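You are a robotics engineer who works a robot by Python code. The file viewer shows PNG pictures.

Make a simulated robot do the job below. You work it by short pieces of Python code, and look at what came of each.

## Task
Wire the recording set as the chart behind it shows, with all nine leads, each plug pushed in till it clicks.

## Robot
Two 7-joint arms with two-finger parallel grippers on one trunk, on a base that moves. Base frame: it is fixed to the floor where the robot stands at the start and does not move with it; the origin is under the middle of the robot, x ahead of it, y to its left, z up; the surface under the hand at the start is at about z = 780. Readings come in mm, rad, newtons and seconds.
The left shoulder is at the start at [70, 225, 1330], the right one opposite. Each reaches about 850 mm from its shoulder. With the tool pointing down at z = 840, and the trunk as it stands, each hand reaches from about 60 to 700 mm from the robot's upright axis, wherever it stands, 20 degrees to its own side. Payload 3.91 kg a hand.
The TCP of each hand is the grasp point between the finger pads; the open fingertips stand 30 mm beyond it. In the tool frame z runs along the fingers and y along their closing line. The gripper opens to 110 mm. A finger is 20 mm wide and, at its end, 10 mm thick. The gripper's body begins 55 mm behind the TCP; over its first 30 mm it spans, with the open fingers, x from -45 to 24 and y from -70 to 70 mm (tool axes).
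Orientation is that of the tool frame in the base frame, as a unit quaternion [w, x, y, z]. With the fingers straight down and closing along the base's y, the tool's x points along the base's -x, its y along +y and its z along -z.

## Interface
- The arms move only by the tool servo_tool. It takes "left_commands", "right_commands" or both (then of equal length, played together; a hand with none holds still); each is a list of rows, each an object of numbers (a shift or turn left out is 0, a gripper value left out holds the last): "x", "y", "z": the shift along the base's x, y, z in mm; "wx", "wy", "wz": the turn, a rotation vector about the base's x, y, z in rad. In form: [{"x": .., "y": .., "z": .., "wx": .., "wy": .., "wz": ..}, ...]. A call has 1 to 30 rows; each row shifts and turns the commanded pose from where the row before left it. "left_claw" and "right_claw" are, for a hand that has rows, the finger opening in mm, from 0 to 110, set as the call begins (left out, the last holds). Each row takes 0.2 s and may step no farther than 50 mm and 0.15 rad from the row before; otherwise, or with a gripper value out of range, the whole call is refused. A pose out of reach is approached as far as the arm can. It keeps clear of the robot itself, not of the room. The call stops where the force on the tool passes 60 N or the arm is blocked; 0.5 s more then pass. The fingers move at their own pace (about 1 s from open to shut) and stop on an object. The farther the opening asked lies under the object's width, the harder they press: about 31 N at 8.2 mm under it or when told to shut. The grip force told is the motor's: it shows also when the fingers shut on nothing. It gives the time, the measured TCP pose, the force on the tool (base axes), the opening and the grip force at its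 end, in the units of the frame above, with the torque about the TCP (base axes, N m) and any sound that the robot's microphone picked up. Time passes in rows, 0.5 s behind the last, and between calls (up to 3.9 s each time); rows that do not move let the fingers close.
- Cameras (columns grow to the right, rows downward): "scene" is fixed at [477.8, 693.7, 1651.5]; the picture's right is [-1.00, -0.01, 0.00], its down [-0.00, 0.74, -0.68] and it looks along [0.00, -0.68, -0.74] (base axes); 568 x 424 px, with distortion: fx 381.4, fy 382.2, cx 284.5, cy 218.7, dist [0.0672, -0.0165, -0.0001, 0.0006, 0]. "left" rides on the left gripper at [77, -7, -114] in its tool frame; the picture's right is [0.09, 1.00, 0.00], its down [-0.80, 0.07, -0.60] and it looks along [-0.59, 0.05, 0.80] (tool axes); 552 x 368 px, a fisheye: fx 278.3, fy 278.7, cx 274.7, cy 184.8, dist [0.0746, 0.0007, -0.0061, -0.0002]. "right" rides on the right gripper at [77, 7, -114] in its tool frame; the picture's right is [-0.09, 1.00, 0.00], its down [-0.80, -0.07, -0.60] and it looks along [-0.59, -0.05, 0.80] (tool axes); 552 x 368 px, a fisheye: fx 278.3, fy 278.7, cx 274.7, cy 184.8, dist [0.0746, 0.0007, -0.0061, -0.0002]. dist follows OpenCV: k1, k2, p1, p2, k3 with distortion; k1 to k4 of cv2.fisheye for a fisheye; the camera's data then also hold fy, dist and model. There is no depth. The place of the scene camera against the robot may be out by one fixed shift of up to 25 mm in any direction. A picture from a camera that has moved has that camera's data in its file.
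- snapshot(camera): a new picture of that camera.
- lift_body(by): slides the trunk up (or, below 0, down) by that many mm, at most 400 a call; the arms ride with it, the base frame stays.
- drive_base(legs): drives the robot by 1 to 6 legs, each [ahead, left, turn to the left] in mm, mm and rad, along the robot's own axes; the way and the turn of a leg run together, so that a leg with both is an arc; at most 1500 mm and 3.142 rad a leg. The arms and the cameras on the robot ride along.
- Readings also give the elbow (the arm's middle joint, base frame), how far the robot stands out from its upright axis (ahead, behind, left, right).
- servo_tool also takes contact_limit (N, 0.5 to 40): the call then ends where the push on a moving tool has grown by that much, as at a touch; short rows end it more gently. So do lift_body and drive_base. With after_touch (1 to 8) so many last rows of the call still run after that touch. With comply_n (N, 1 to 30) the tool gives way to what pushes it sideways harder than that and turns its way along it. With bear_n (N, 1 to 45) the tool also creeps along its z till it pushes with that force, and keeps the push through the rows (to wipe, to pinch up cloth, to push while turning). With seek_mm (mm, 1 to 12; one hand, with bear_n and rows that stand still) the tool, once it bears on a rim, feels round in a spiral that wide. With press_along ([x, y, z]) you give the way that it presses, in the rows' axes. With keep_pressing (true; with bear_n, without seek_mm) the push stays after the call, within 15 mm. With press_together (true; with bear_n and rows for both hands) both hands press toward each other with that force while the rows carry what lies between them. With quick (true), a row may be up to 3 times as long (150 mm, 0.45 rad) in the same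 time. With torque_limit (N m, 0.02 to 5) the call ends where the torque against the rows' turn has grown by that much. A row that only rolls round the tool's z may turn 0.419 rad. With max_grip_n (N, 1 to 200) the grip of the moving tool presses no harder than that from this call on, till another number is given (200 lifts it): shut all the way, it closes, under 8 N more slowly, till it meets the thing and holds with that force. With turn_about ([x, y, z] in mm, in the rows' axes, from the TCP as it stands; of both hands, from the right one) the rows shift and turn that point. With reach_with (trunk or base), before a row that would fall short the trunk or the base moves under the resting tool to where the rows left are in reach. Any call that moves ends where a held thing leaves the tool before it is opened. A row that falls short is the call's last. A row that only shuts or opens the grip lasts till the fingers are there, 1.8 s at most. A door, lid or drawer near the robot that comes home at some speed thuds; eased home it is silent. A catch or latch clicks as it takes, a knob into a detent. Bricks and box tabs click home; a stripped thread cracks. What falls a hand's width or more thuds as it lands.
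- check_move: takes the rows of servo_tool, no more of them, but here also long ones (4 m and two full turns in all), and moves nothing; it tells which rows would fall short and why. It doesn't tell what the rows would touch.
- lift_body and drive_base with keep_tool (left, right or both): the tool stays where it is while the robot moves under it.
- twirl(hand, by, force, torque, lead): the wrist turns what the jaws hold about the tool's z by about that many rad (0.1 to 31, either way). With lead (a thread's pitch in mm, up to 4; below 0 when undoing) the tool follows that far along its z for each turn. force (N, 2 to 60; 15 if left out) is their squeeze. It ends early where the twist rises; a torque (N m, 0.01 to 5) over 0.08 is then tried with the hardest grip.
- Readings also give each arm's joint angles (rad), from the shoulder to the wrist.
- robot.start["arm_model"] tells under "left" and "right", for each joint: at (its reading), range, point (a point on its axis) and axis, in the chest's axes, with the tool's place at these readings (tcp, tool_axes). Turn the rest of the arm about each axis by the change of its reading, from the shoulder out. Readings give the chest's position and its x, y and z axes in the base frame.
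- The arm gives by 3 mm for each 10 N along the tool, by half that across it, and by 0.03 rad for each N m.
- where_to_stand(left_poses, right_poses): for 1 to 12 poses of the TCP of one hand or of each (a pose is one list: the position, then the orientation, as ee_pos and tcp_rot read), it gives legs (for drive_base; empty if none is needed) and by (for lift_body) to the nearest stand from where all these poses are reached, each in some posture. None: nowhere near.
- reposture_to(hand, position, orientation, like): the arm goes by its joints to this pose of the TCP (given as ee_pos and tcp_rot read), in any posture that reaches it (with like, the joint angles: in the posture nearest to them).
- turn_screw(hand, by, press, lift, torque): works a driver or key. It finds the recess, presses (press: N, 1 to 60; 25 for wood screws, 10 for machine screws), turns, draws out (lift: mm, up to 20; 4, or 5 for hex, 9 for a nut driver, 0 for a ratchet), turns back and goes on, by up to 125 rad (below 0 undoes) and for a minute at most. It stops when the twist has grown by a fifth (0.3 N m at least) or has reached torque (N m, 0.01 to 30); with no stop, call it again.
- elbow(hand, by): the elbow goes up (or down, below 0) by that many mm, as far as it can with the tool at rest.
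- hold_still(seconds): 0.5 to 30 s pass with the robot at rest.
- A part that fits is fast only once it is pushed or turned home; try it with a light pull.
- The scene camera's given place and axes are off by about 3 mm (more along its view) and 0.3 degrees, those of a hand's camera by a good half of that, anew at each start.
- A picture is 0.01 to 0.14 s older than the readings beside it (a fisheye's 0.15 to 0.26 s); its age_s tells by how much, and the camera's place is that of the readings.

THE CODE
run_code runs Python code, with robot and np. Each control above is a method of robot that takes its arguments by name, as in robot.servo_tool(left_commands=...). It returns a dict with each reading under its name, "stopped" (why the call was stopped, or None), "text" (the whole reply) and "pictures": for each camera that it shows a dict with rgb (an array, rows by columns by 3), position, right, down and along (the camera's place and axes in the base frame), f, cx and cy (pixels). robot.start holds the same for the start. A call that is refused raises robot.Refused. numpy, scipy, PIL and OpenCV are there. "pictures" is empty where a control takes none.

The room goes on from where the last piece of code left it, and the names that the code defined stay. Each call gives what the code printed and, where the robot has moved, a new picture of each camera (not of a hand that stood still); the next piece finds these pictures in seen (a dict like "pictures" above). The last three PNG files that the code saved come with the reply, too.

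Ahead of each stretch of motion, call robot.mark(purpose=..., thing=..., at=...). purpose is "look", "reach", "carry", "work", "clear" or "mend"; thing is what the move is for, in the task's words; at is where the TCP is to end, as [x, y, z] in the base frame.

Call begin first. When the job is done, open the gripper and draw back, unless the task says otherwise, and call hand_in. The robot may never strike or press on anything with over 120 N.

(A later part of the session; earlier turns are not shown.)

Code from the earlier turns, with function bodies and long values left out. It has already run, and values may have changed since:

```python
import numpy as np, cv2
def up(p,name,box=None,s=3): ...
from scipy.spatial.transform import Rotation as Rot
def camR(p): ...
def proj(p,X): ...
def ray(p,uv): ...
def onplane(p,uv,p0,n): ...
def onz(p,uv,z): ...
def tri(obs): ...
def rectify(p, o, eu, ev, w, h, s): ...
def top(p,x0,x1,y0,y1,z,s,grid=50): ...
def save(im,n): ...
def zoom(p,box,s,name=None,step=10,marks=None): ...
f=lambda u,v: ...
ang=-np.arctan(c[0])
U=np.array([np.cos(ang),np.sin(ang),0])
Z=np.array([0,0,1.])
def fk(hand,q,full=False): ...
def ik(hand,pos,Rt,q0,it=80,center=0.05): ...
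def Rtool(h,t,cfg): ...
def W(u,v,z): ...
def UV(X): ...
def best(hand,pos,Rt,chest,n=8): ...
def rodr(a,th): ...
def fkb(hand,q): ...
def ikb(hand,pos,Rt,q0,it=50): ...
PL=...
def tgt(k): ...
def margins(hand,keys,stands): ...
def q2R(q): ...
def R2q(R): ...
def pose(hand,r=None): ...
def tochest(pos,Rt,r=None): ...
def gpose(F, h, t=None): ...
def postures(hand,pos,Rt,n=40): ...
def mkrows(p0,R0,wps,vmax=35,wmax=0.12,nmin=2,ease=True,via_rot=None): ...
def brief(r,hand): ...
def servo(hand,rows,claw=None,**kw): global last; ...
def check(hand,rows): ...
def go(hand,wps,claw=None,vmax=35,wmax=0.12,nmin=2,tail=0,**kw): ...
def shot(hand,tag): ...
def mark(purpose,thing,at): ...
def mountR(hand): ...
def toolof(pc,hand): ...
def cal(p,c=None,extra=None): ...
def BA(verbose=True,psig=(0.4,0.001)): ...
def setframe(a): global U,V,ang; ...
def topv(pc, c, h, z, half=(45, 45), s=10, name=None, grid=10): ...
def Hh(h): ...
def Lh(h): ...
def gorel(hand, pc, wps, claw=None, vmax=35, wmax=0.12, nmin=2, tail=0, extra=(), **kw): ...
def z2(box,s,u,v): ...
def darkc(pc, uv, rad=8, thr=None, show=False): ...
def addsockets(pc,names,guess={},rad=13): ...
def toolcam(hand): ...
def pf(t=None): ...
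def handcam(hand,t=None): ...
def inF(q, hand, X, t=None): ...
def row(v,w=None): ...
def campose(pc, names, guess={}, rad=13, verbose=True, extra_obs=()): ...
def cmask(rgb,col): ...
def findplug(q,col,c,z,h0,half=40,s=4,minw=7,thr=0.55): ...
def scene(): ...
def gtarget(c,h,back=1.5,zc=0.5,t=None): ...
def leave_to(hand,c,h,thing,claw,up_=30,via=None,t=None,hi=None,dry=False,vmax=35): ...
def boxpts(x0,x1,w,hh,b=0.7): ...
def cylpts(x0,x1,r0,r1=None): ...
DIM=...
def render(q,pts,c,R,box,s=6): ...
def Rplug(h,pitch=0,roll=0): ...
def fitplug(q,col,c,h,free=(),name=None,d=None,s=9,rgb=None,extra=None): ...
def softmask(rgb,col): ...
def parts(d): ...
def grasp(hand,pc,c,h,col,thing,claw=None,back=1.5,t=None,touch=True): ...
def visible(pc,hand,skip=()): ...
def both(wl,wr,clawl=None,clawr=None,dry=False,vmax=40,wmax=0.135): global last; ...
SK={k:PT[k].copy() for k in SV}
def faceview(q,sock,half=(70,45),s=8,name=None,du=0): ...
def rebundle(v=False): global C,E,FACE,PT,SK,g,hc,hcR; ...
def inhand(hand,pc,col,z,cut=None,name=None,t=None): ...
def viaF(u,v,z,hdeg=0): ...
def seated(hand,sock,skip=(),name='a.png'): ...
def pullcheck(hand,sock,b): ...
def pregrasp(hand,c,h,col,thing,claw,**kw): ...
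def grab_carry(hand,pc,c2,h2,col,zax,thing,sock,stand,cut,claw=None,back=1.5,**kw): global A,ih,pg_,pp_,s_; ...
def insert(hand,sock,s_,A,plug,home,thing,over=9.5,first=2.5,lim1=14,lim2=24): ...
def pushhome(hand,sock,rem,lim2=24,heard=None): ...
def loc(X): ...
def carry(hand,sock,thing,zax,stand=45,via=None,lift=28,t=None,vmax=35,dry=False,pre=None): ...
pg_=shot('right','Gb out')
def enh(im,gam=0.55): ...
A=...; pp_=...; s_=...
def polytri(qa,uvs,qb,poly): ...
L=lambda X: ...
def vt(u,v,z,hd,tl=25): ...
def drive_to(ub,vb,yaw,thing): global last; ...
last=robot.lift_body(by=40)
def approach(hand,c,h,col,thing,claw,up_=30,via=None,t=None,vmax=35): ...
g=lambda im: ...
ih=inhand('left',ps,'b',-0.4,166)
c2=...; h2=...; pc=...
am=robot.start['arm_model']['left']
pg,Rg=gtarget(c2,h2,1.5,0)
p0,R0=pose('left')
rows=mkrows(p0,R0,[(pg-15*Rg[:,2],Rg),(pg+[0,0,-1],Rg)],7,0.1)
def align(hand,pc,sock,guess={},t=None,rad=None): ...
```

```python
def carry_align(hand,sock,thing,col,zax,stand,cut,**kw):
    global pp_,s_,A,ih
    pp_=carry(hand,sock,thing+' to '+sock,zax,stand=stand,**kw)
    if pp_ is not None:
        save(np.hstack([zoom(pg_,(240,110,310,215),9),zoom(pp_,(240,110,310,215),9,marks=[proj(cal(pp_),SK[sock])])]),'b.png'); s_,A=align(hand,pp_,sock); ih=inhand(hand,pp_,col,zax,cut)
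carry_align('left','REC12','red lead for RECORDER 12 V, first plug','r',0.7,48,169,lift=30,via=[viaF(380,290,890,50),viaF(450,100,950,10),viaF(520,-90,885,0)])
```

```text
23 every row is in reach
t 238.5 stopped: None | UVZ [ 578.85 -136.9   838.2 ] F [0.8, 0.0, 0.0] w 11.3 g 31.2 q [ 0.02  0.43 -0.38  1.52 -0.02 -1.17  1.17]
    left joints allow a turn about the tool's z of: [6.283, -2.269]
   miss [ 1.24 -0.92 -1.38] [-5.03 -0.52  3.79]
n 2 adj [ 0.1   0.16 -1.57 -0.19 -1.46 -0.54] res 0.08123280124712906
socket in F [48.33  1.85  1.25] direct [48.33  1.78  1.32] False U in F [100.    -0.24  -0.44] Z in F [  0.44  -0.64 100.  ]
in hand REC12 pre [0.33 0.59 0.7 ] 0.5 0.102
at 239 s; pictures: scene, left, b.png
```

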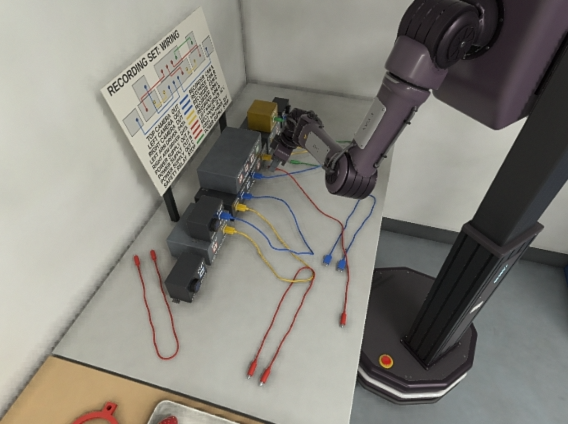

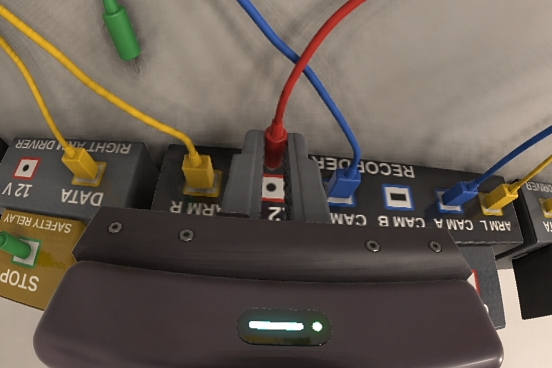

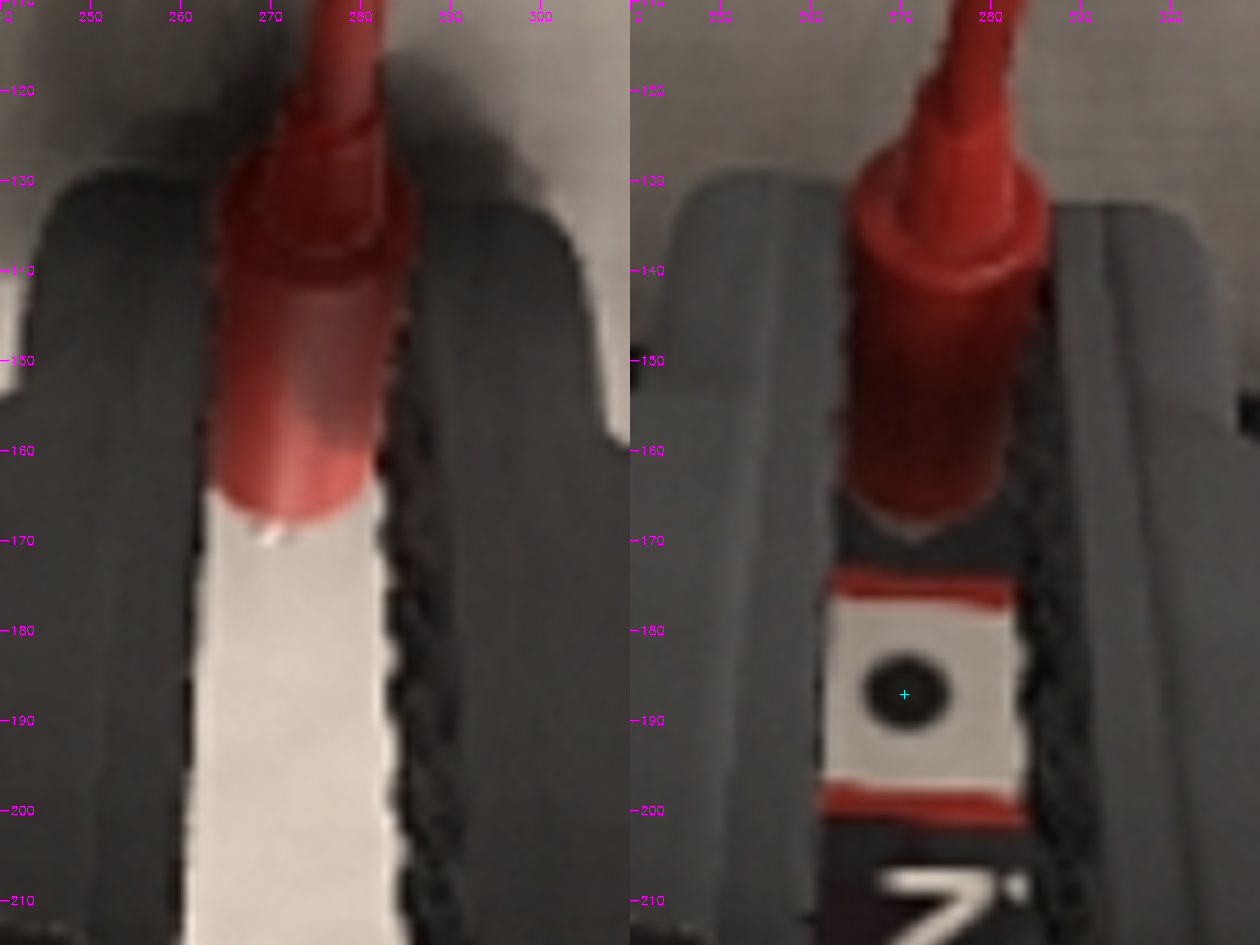

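```python
hcq=handcam('left')
for x in (22,24,26): print(x,onplane(hcq,(271.2,169.8),[x,0,0],[1,0,0]))
def near(hand,sock,s_,A,plug,xto,thing,skip=()):
    D=A.T@(s_-np.array([xto,plug[0],plug[1]])); dU=D@U; lat=D-dU*U; print('to go',UV(D))
    mark('work',thing,pose(hand)[0]+D)
    r=servo(hand,[row(0.4*dU*U+0.7*lat),row(0.4*dU*U+0.3*lat),row(0.2*dU*U),{'x':0}])
    p_=shot(hand,sock+' near'); q=campose(p_,visible(p_,hand,[sock]+list(skip)),{},13); s=inF(q,hand,SK[sock]); hc=handcam(hand); A2=camR(hc)@camR(q).T
    print('socket in F',s)
    zoom(p_,(250,150,295,200),16,'b.png',5,marks=[proj(q,SK[sock]),proj(hc,np.array([s[0],plug[0],plug[1]]))])
    return p_,s,A2
pn_,s_,A=near('left','REC12',s_,A,(0.5,0.7),30,'red lead into RECORDER 12 V')
```

```text
22 [22.    0.39  3.07]
24 [24.    0.47  1.84]
26 [26.    0.56  0.6 ]
to go [18.33  1.33  0.69]
t 239.4 stopped: None | UVZ [ 595.71 -134.37  841.2 ] F [0.2, -0.7, -0.9] w 11.3 g 31.0 q [ 0.04  0.41 -0.34  1.48 -0.05 -1.16  1.15]
    left joints allow a turn about the tool's z of: [6.283, -2.269]
n 1 adj [ 0.51 -0.79 -0.26  1.46  1.18 -0.72] res 0.035547340334090904
socket in F [29.87 -1.98  1.11]
at 239 s; pictures: scene, left, b.png
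```

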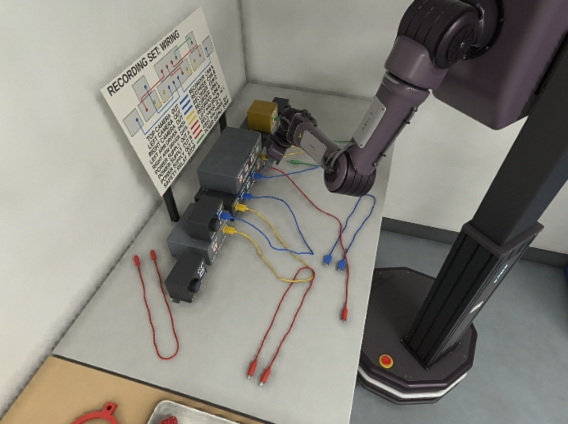

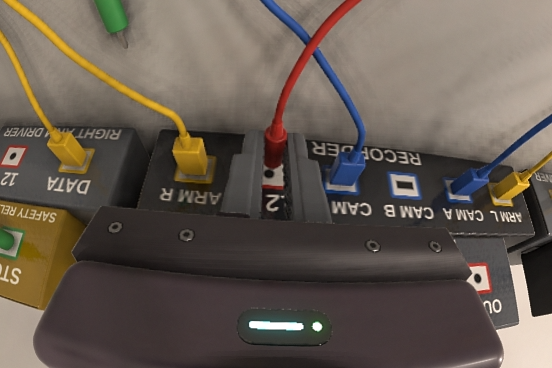

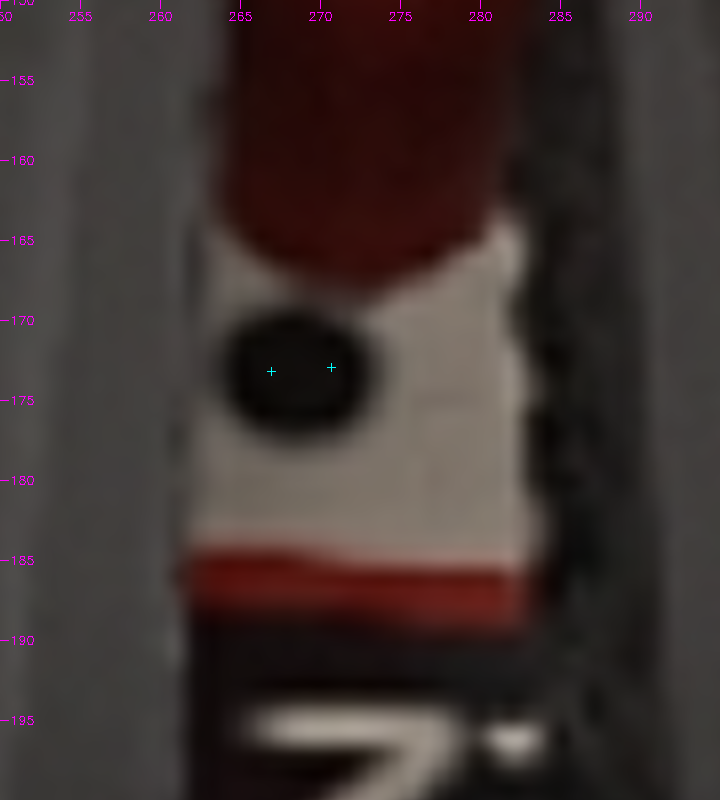

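```python
sd=onplane(hcq,(268.4,173.2),s_,A@U); print(sd)
def insert2(hand,sock,s_,A,plug,home,touch,thing,over=9.5,lim1=12,lim2=24):
    D=A.T@(s_-np.array([home,plug[0],plug[1]])); dU=D@U; lat=D-dU*U; print('to go',UV(D))
    pst=pose(hand)[0]; mark('work',thing,pst+D); gap=s_[0]-touch; a=max(0.5,gap-2)
    rest=dU-2.5-a; n=int(np.ceil(rest/3))
    r=servo(hand,[row(0.5*a*U+lat),row(0.5*a*U)]+[row(rest/n*U)]*n,contact_limit=lim1)
    mv=UV(pose(hand)[0]-pst); print('moved',mv,'force',UV(r[hand+'_force']))
    if r[hand+'_force']@U<-7 and mv[0]<gap+1.5: print('BLOCKED?'); return False
    if r['stopped'] and mv[0]<gap+1.5: print('BLOCKED'); return False
    rem=dU+over-(mv[0] if r['stopped'] else dU-2.5); heard=r.get('heard')
    return pushhome(hand,sock,rem,lim2,heard)
ok=insert2('left','REC12',sd,A,(0.5,0.7),14.7,23.5,'red lead into RECORDER 12 V'); print(ok)
ps=seated('left','REC12',name='b.png')
```

```text
[29.87 -1.01  1.02]
to go [15.18 -1.46  0.35]
t 240.8 stopped: None | UVZ [ 606.53 -135.13  839.4 ] F [-4.7, 2.1, 0.2] w 11.3 g 31.1 q [ 0.07  0.4  -0.31  1.44 -0.08 -1.16  1.13]
    left joints allow a turn about the tool's z of: [6.283, -2.269]
moved [10.82 -0.76 -1.8 ] force [-5.1   0.73  0.2 ]
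t 242.1 stopped: None | UVZ [ 612.64 -135.78  840.3 ] F [-14.1, 8.4, 2.6] w 11.3 g 30.9 q [ 0.1   0.39 -0.29  1.4  -0.1  -1.15  1.12]
    left joints allow a turn about the tool's z of: [6.109, -2.269]
    heard: snap
moved [ 6.11 -0.65  0.9 ] force [-15.86   4.2    2.6 ] heard snap
t 243.1 stopped: None | UVZ [ 612.33 -135.76  840.  ] F [-0.6, 3.5, -0.7] w 11.3 g 30.8 q [ 0.09  0.4  -0.31  1.42 -0.07 -1.15  1.13]
    left joints allow a turn about the tool's z of: [6.283, -2.269]
pull 9.1 moved [-0.32  0.01 -0.3 ] force [-1.54  3.2  -0.7 ] None
t 243.8 stopped: None | UVZ [ 612.2  -135.69  839.8 ] F [5.0, 0.3, -1.9] w 11.3 g 30.4 q [ 0.08  0.4  -0.32  1.43 -0.07 -1.15  1.13]
    left joints allow a turn about the tool's z of: [6.283, -2.269]
pull 3.3 moved [-0.44  0.08 -0.5 ] force [ 4.73  1.66 -1.9 ] None
True
n 2 adj [-0.55 -0.62  0.58  0.52 -1.65 -1.7 ] res 0.06124366750128729
seated socket in F [14.11  0.22  0.39]
at 244 s; pictures: scene, left, b.png
```

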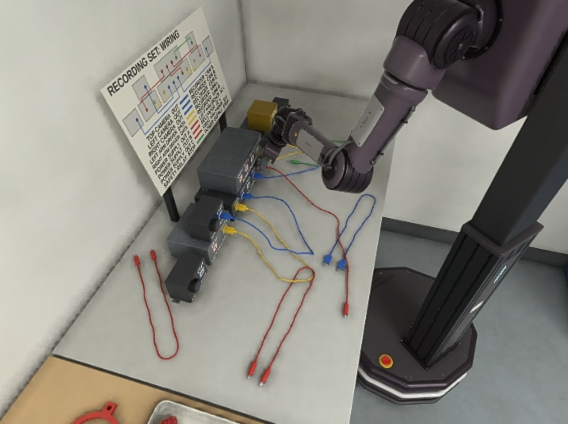

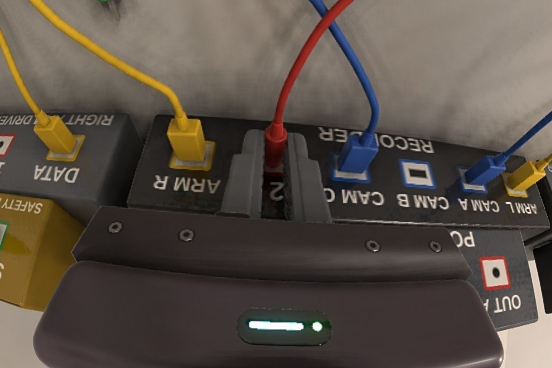

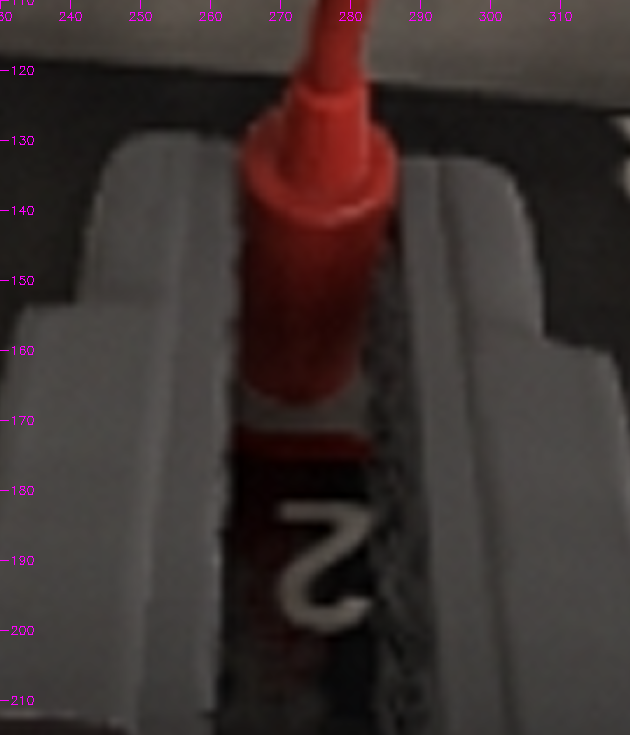

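```python
q=scene()
c,h,dd,_,e=fitplug(cal(pp_),'g',W(533,-220,786),ang+np.radians(3),name='a.png'); print(UV(c),np.degrees(h-ang),e)
topv(q,W(470,-200,783),ang,783,half=(260,190),s=2.4,name='b.png',grid=50)
leave_to('left',c,h,'green',22,dry=True)
```

```text
[ 536.29 -220.58  786.  ] 3.3720651514663254 0.021595041918590168
7 every row is in reach
at 244 s; pictures: scene, a.png, b.png
```

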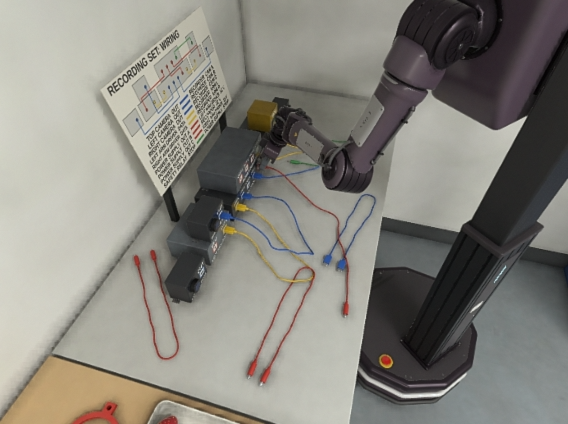

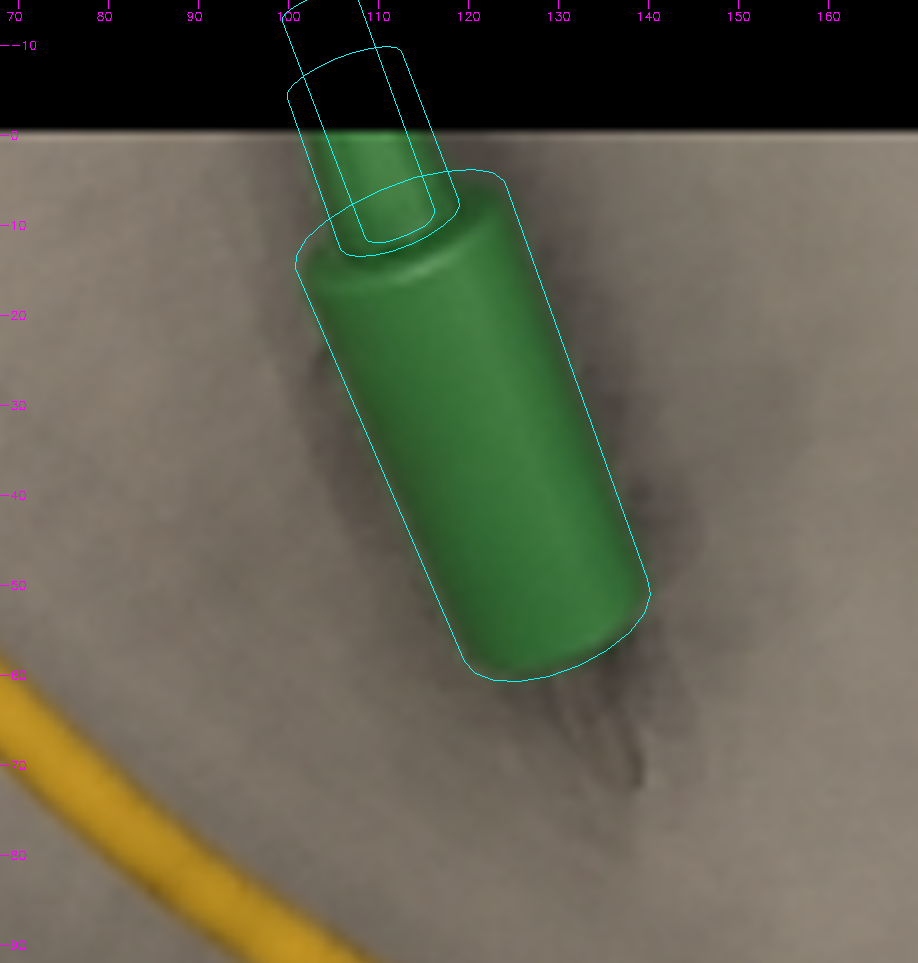

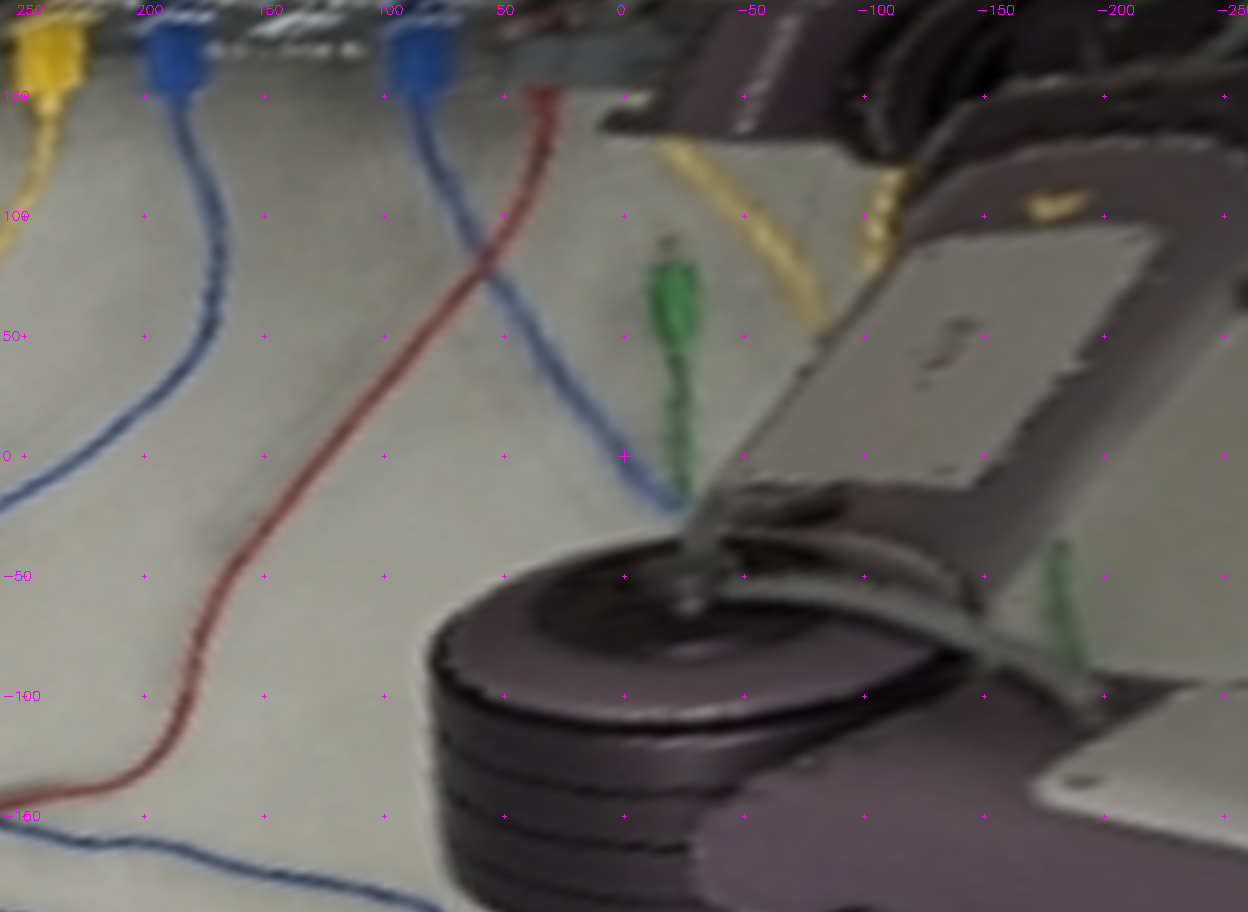

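```python
res=pregrasp('left',c,h,'g','green lead for POWER SUPPLY STOP, second plug',22)
if res: pc,c2,h2=res
```

```text
7 every row is in reach
t 245.4 stopped: None | UVZ [ 612.19 -136.01  840.5 ] F [-0.2, -0.6, 0.0] w 21.8 g 0.0 q [ 0.08  0.4  -0.31  1.42 -0.07 -1.15  1.13]
    left joints allow a turn about the tool's z of: [6.283, -2.269]
t 247.3 stopped: None | UVZ [ 505.74 -224.65  838.1 ] F [0.9, 0.4, 0.4] w 21.8 g 0.0 q [ 0.19  0.34 -0.74  1.45  0.2  -1.31  1.29]
    left joints allow a turn about the tool's z of: [6.283, -2.269]
   miss [-3.74 -2.49 -1.  ] [-0.97  2.16 -6.81]
fit -0.6 -2.1 0.7 27.5 11.1 0.06
at 247 s; pictures: scene, left, a.png
```

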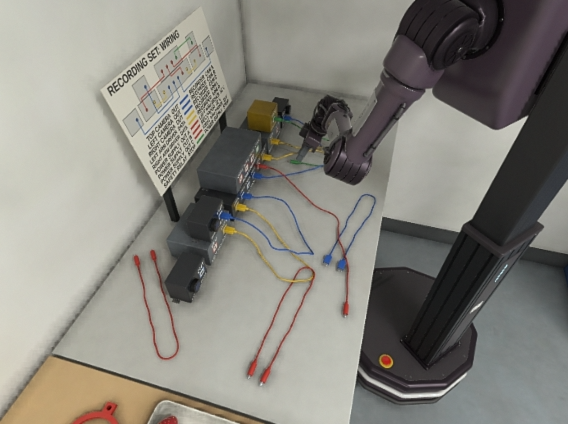

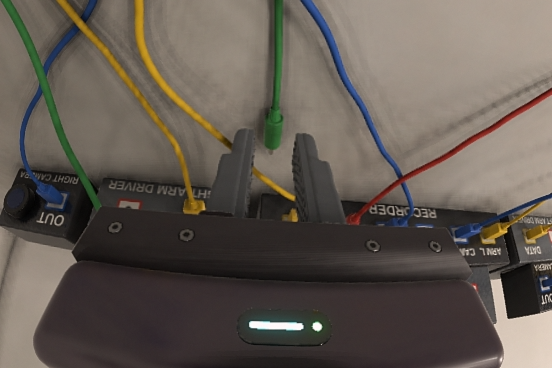

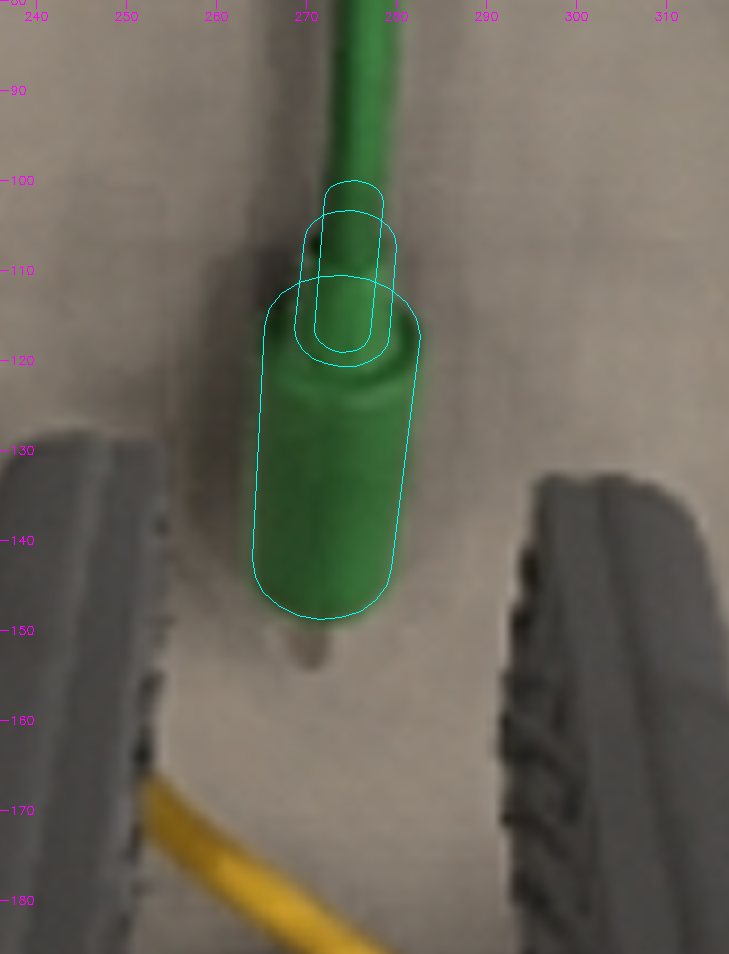

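```python
grab_carry('left',pc,c2,h2,'g',0.7,'green lead for POWER SUPPLY STOP, second plug','PSTOP',50,169,lift=45)
```

```text
t 250.2 stopped: stopped in row 11 (left hand): the force on the tool changed by as much as was asked; the commanded pose now lies on the row's line, as far along as the tool got | UVZ [ 523.21 -223.2   811.3 ] F [0.0, 0.4, 0.7] w 21.8 g 0.0 q [ 0.22  0.3  -0.71  1.31  0.19 -1.23  1.29]
    left joints allow a turn about the tool's z of: [6.283, -1.92]
    stopped in row 11 (left hand): the force on the tool changed by as much as was asked; the commanded pose now lies on the row's line, as far along as the tool got
corner z 779.9
t 251.2 stopped: None | UVZ [ 523.16 -223.    811.3 ] F [0.3, -0.2, -0.4] w 11.2 g 31.3 q [ 0.22  0.3  -0.71  1.31  0.19 -1.23  1.28]
    left joints allow a turn about the tool's z of: [6.283, -1.92]
in hand green lead for POWER SUPPLY STOP, second plug grip [-0.22  0.45  0.7 ] -0.1 0.11
7 every row is in reach
t 253.2 stopped: None | UVZ [ 576.3  -135.96  910.3 ] F [-0.2, 0.6, 0.3] w 11.2 g 31.0 q [-0.04  0.39 -0.26  1.74  0.02 -1.35  1.01]
    left joints allow a turn about the tool's z of: [6.283, -2.618]
   miss [0.61 0.34 0.86] [-3.9   1.29 -0.14]
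n 4 adj [-0.87  0.37  0.73 -1.46 -1.29  0.65] res 0.13786600670891858
socket in F [49.37  0.45  0.51] direct [49.37  0.79  0.54] False U in F [100.    -0.08  -0.14] Z in F [  0.14  -0.53 100.  ]
in hand PSTOP pre [0.   0.58 0.7 ] -0.2 0.118
at 253 s; pictures: scene, left, b.png
```

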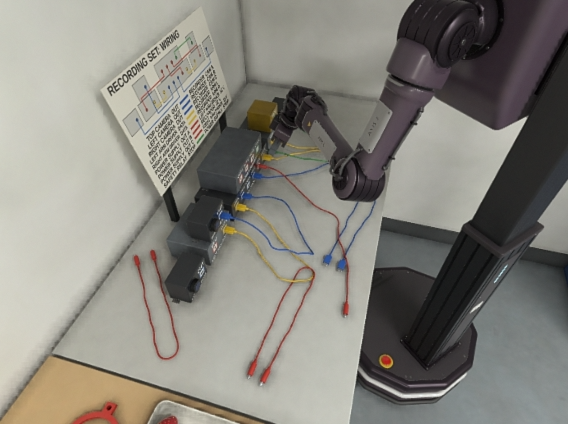

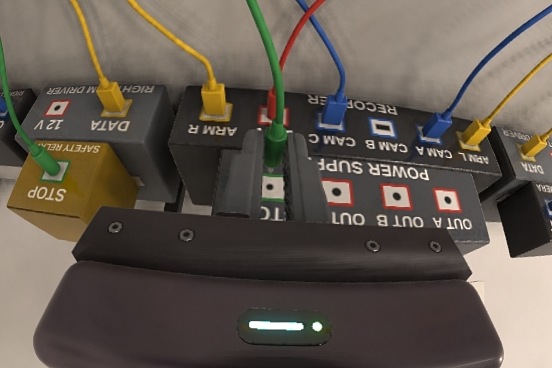

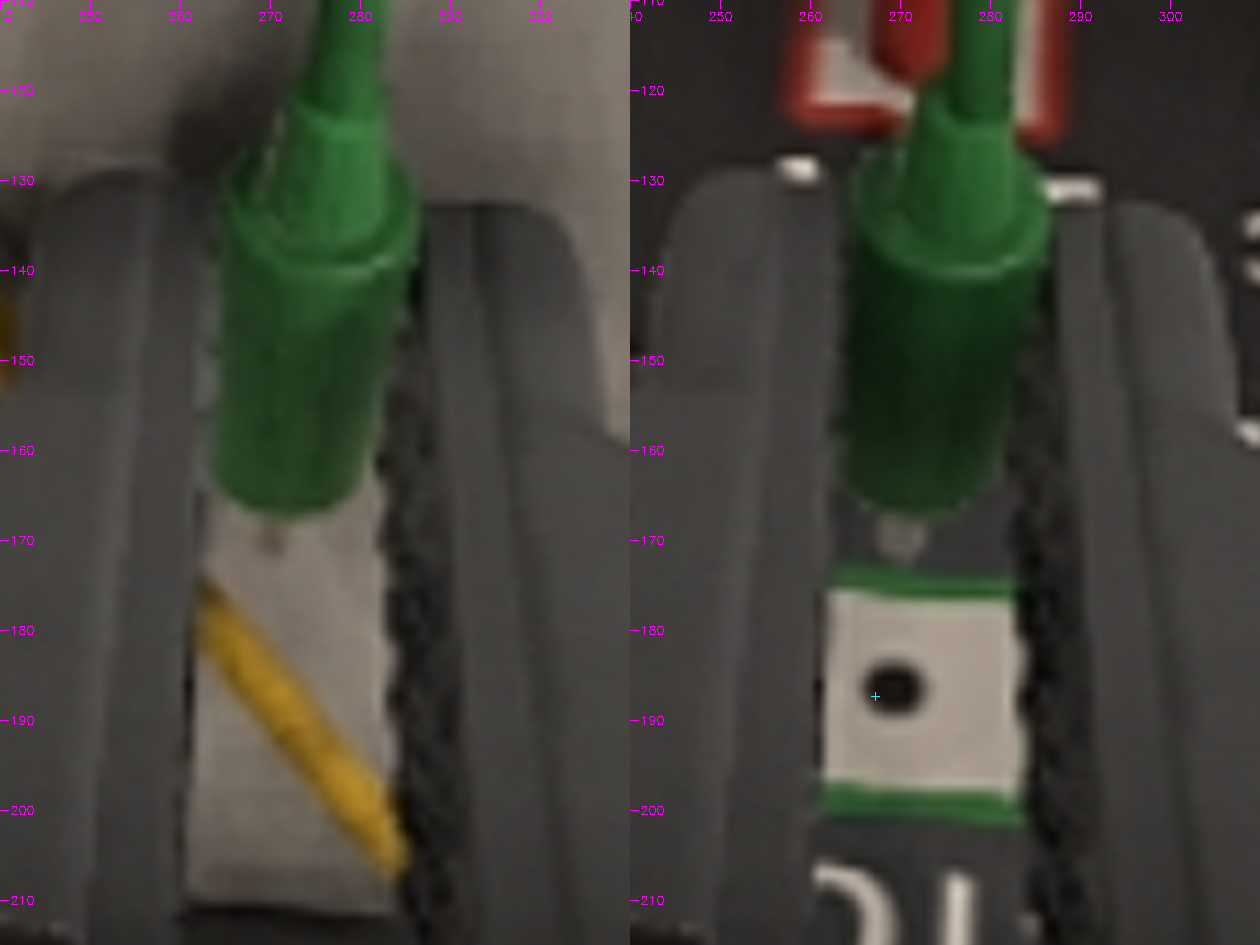

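```python
for x in (25,26,27): print(x,onplane(hcq,(270.0,172.7),[x,0,0],[1,0,0]))
pn_,s_,A=near('left','PSTOP',s_,A,(-0.1,0.8),33,'green lead into POWER SUPPLY STOP')
cdk,a_,tch=darkc(pn_,proj(hcq,s_),5); print(cdk,a_,tch,onplane(hcq,cdk,s_,A@U))
```

```text
25 [25.   -0.16  3.47]
26 [26.   -0.12  2.87]
27 [27.   -0.08  2.27]
to go [16.37  0.9  -0.24]
t 254.1 stopped: None | UVZ [ 592.3  -136.28  908.9 ] F [0.5, 0.3, -0.6] w 11.2 g 30.8 q [-0.01  0.37 -0.21  1.7   0.   -1.34  0.98]
    left joints allow a turn about the tool's z of: [6.283, -2.618]
n 4 adj [-0.25 -0.59 -1.13  1.1  -1.75 -0.01] res 0.13380282782908637
socket in F [35.44 -1.4   0.73]
[267.82 177.07] 33.0 False [35.44 -1.08  0.79]
at 254 s; pictures: scene, left, b.png
```

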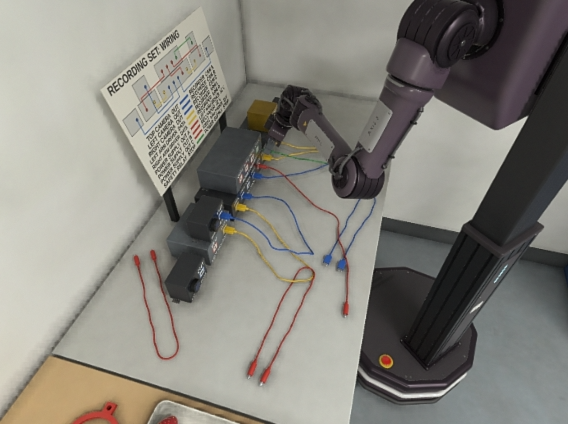

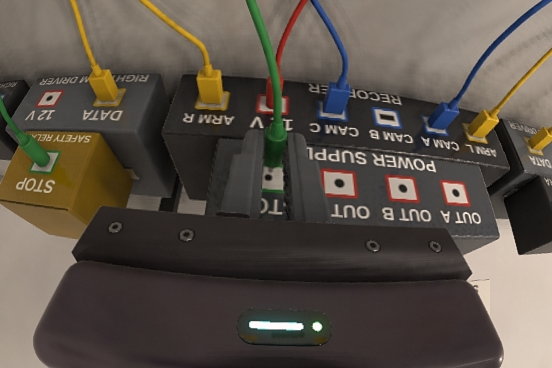

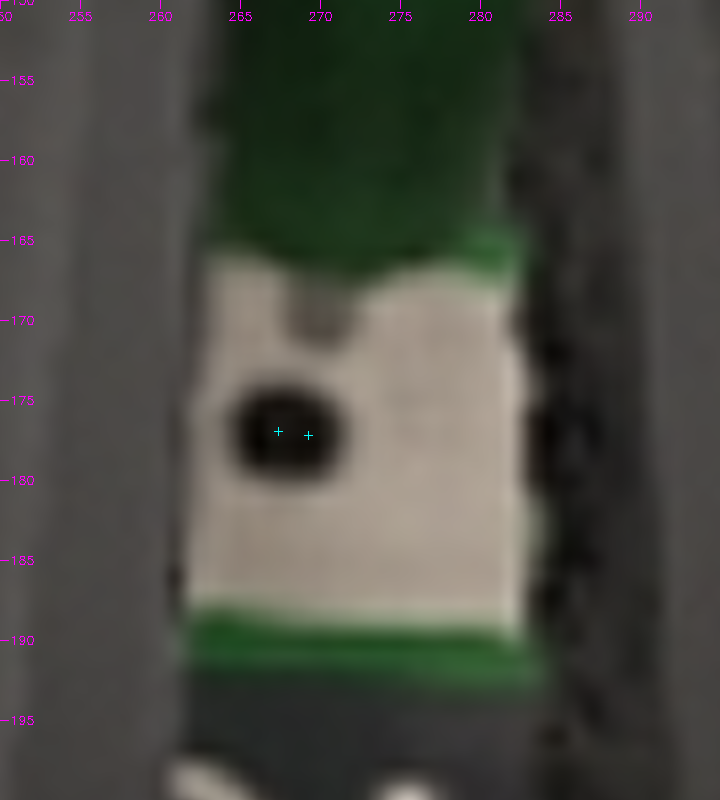

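```python
sd=onplane(hcq,cdk,s_,A@U)
ok=insert2('left','PSTOP',sd,A,(-0.1,0.8),14.7,26.5,'green lead into POWER SUPPLY STOP',lim1=11); print(ok)
ps=seated('left','PSTOP',name='b.png')
```

```text
to go [20.74 -0.95 -0.01]
t 255.6 stopped: None | UVZ [ 607.48 -135.17  908.9 ] F [-4.5, 2.9, -1.3] w 11.2 g 30.7 q [ 0.03  0.35 -0.18  1.65 -0.02 -1.34  0.96]
    left joints allow a turn about the tool's z of: [6.283, -2.618]
moved [15.18  1.11  0.  ] force [-5.12  1.55 -1.3 ]
t 256.8 stopped: None | UVZ [ 613.99 -136.12  909.8 ] F [-17.7, 9.1, 2.9] w 11.2 g 31.1 q [ 0.05  0.33 -0.16  1.61 -0.04 -1.34  0.94]
    left joints allow a turn about the tool's z of: [6.283, -2.618]
    heard: snap
moved [ 6.51 -0.95  0.9 ] force [-19.52   3.89   2.9 ] heard snap
t 257.9 stopped: None | UVZ [ 613.55 -136.04  909.3 ] F [1.2, 0.7, 0.7] w 11.2 g 30.8 q [ 0.03  0.35 -0.18  1.64 -0.02 -1.33  0.95]
    left joints allow a turn about the tool's z of: [6.283, -2.618]
pull 10.8 moved [-0.44  0.08 -0.5 ] force [0.96 1.   0.7 ] None
t 258.6 stopped: None | UVZ [ 612.39 -134.18  909.6 ] F [5.5, -2.7, -1.5] w 11.2 g 31.2 q [ 0.03  0.35 -0.18  1.64 -0.02 -1.32  0.95]
    left joints allow a turn about the tool's z of: [6.283, -2.618]
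pull 1.8 moved [-1.59  1.94 -0.2 ] force [ 6.03 -1.09 -1.5 ] None
True
n 5 adj [-1.05 -0.48 -0.58 -0.04 -0.15 -0.89] res 0.15552811637689956
seated socket in F [13.88 -0.12  0.63]
at 259 s; pictures: scene, left, b.png
```

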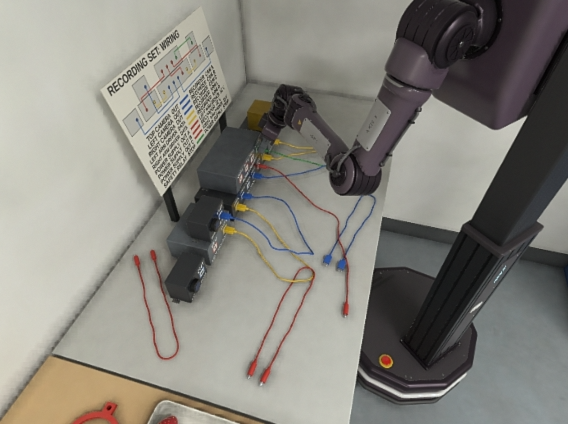

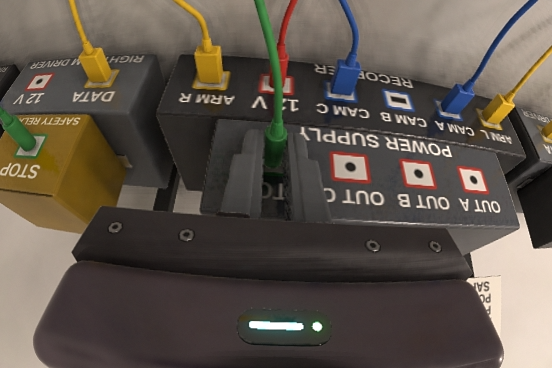

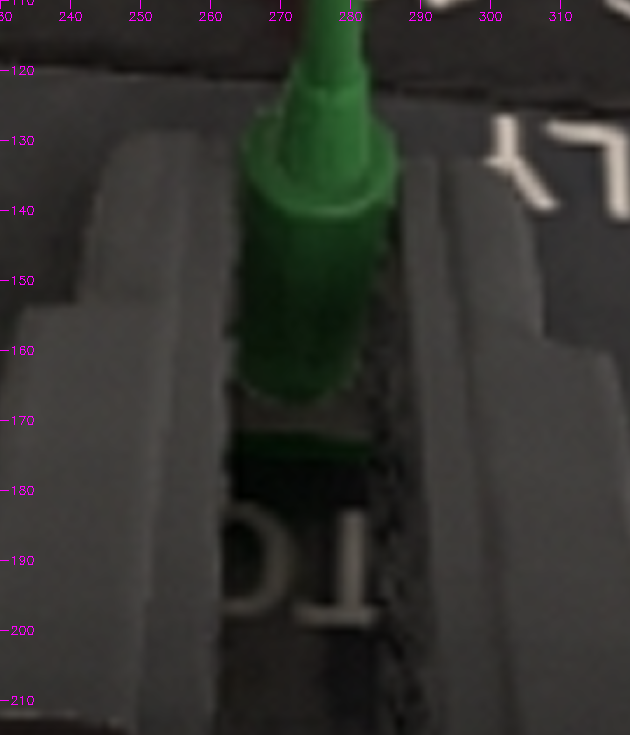

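```python
q=scene()
topv(q,W(400,60,783),ang,783,half=(320,200),s=2,name='b.png',grid=50)
ca,ha,ext=findplug(q,'b',W(335,160,784.5),784.5,ang+np.radians(82),25,minw=9); print(UV(ca),np.degrees(ha-ang),np.round(ext,1))
cb,hb,ext=findplug(q,'b',W(291,166,784.5),784.5,ang+np.radians(82),25,minw=9); print(UV(cb),np.degrees(hb-ang),np.round(ext,1))
ca,ha,_,_,e=fitplug(q,'b',ca,ang+np.radians(82)); print(UV(ca),np.degrees(ha-ang),e)
cb,hb,_,_,e=fitplug(q,'b',cb,ang+np.radians(82),name='a.png'); print(UV(cb),np.degrees(hb-ang),e)
for cc,hh in((ca,ha),(cb,hb)):
    leave_to('left',cc,hh,'x',22,via=[viaF(520,-20,920,20),viaF(380,130,865,75)],dry=True)
print(PL)
```

```text
[334.38 158.66 784.5 ] 81.58356858481362 [-16.7  15.   -9.4   9.1]
[294.02 165.3  784.5 ] 87.28236931538876 [-17.8  15.7  -9.6   9.3]
[334.36 158.98 784.5 ] 79.5692664194837 0.32460218208520497
[294.22 166.66 784.5 ] 85.67352780558411 0.4090228554196401
16 every row is in reach
16 every row is in reach
{'R1a': (841, 295, -49), 'R1b': (808, 265, -49), 'R2a': (433, 500, 88), 'R2b': (402, 507, 85), 'R3a': (303, 373, 90), 'R3b': (259, 373, 90), 'Y1a': (485, 235, -66), 'Y1b': (457, 223, -66), 'Y2a': (384, 83, 94), 'Y2b': (339, 80, 94), 'B1a': (335, 160, 82), 'B1b': (291, 166, 82), 'B2a': (502, -322, 24), 'B2b': (527, -357, 24), 'B3a': (427, -48, -93), 'B3b': (301, -336, 119), 'Ga': (533, -220, 3), 'Gb': (439, -203, -89)}
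at 259 s; pictures: scene, b.png, a.png
```

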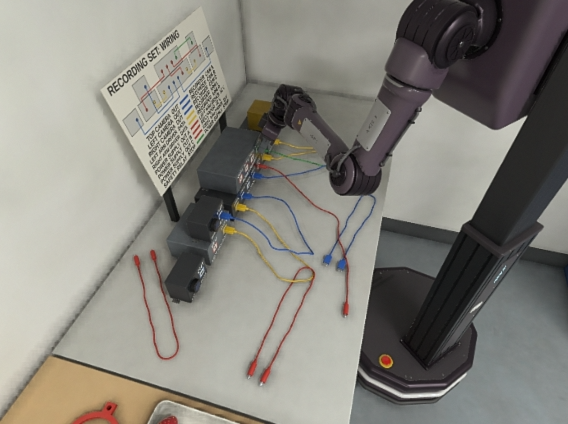

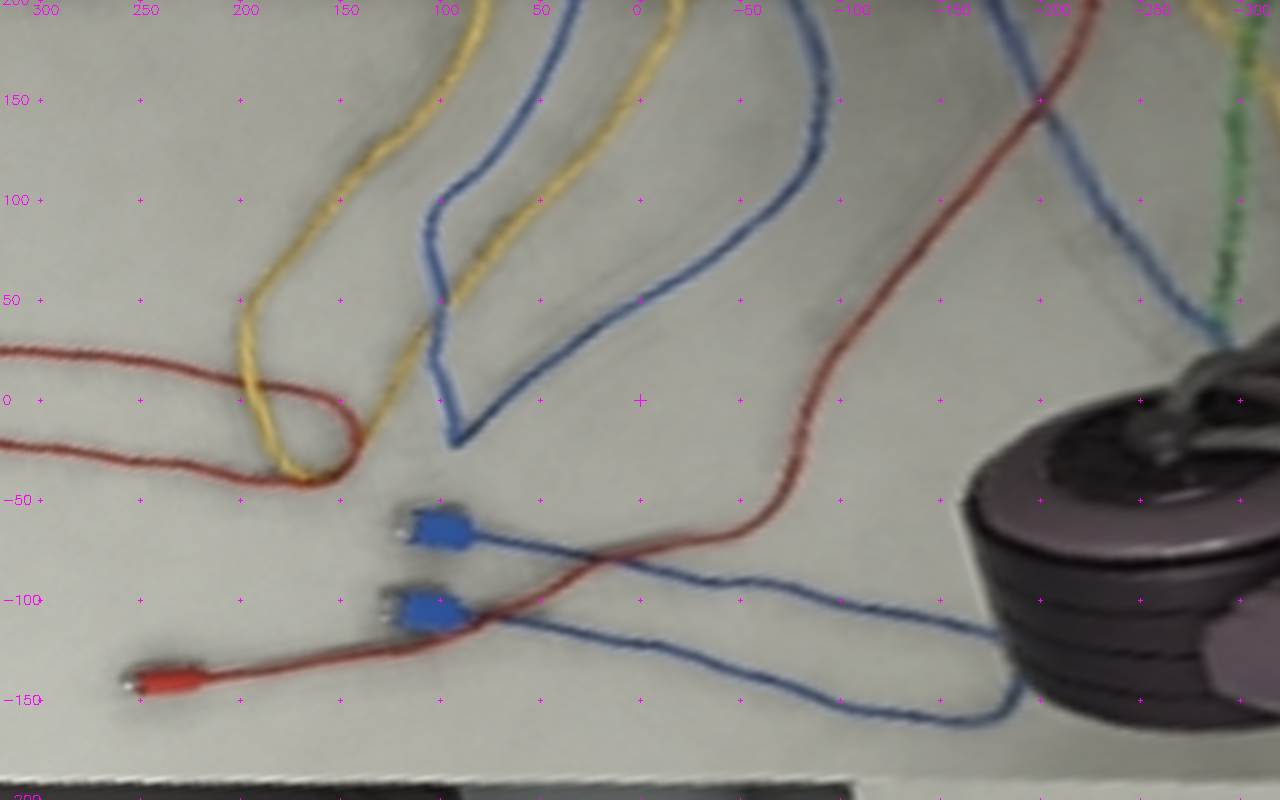

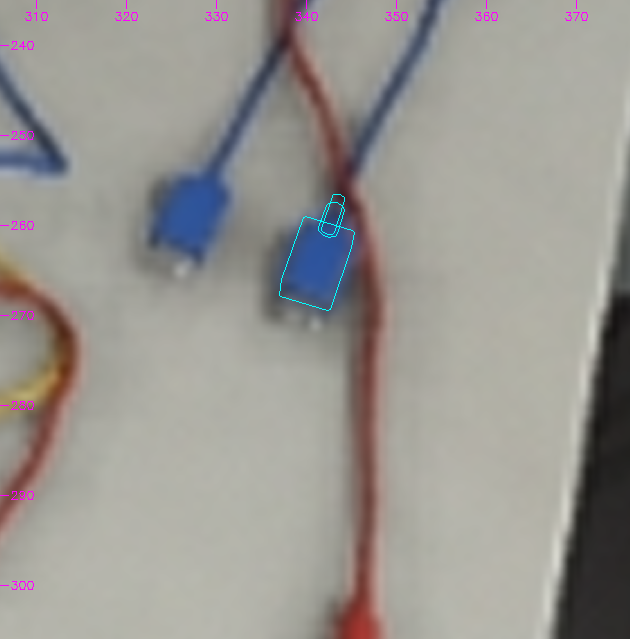

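```python
def chain(hand,wps):
    p0,R0=pose(hand); rows=[]
    for p,R in wps:
        d=p-p0; w=Rot.from_matrix(R@R0.T).as_rotvec(); rows.append(dict(x=float(d[0]),y=float(d[1]),z=float(d[2]),wx=float(w[0]),wy=float(w[1]),wz=float(w[2]))); p0,R0=p,R
    return check(hand,rows)
def pre_g(c,h,up_=30):
    pg,Rg=gtarget(c,h); return [(pg-(up_+22)*Rg[:,2],Rg),(pg,Rg),(pg+[0,0,30],Rg)]
def pre_s(sock): return [gpose(SK[sock]-65*U+10*Z,ang),gpose(SK[sock]-8*U,ang),gpose(SK[sock]-30*U+25*Z,ang)]
print(chain('left',[viaF(590,-136,910),viaF(520,-20,920,20),viaF(380,130,865,75)]+pre_g(ca,ha)+[viaF(440,70,835,35)]+pre_s('CAMB')))
c3=W(259,296,785.7)
print(chain('left',[viaF(590,-136,910),viaF(590,-36,840),viaF(470,130,865,35),viaF(320,280,850,80)]+pre_g(c3,ang+np.radians(97))+[viaF(380,260,860,55),viaF(480,80,890,15)]+pre_s('OUTB')))
print(chain('left',[viaF(590,-136,910),viaF(520,-20,920,20),viaF(380,130,865,75)]+pre_g(cb,hb)+[viaF(440,240,835,35)]+pre_s('LCAM')))
```

```text
every row is in reach
every row is in reach
every row is in reach
at 259 s; pictures: scene
```

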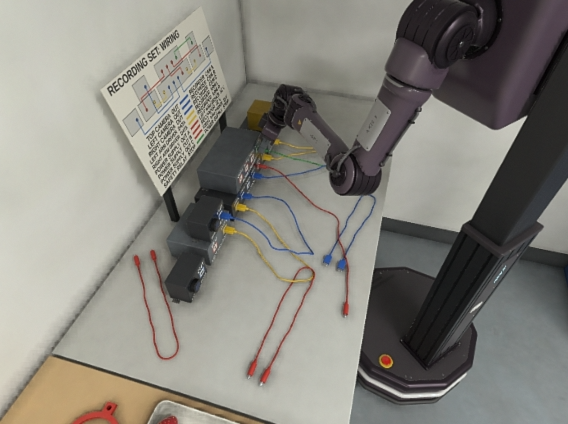

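```python
res=pregrasp('left',ca,ang+np.radians(81),'b','blue lead for CAM B, first plug',26,via=[viaF(520,-20,920,20),viaF(372,128,862,75)])
if res: pc,c2,h2=res
```

```text
15 every row is in reach
t 260.2 stopped: None | UVZ [ 612.28 -135.25  910.4 ] F [0.4, 0.1, 0.2] w 26.2 g 0.0 q [ 0.03  0.35 -0.18  1.64 -0.02 -1.33  0.95]
    left joints allow a turn about the tool's z of: [6.283, -2.443]
t 263.8 stopped: None | UVZ [327.48 131.49 840.2 ] F [0.2, 0.3, 0.3] w 26.2 g 0.1 q [-0.83  0.53 -0.31  2.03  0.77 -1.44  1.94]
    left joints allow a turn about the tool's z of: [6.283, -1.745]
   miss [-2.68 -0.97  1.1 ] [ 0.79  2.58 -4.92]
fit 0.7 0.3 -0.9 26.8 16.4 0.051
at 264 s; pictures: scene, left, a.png
```

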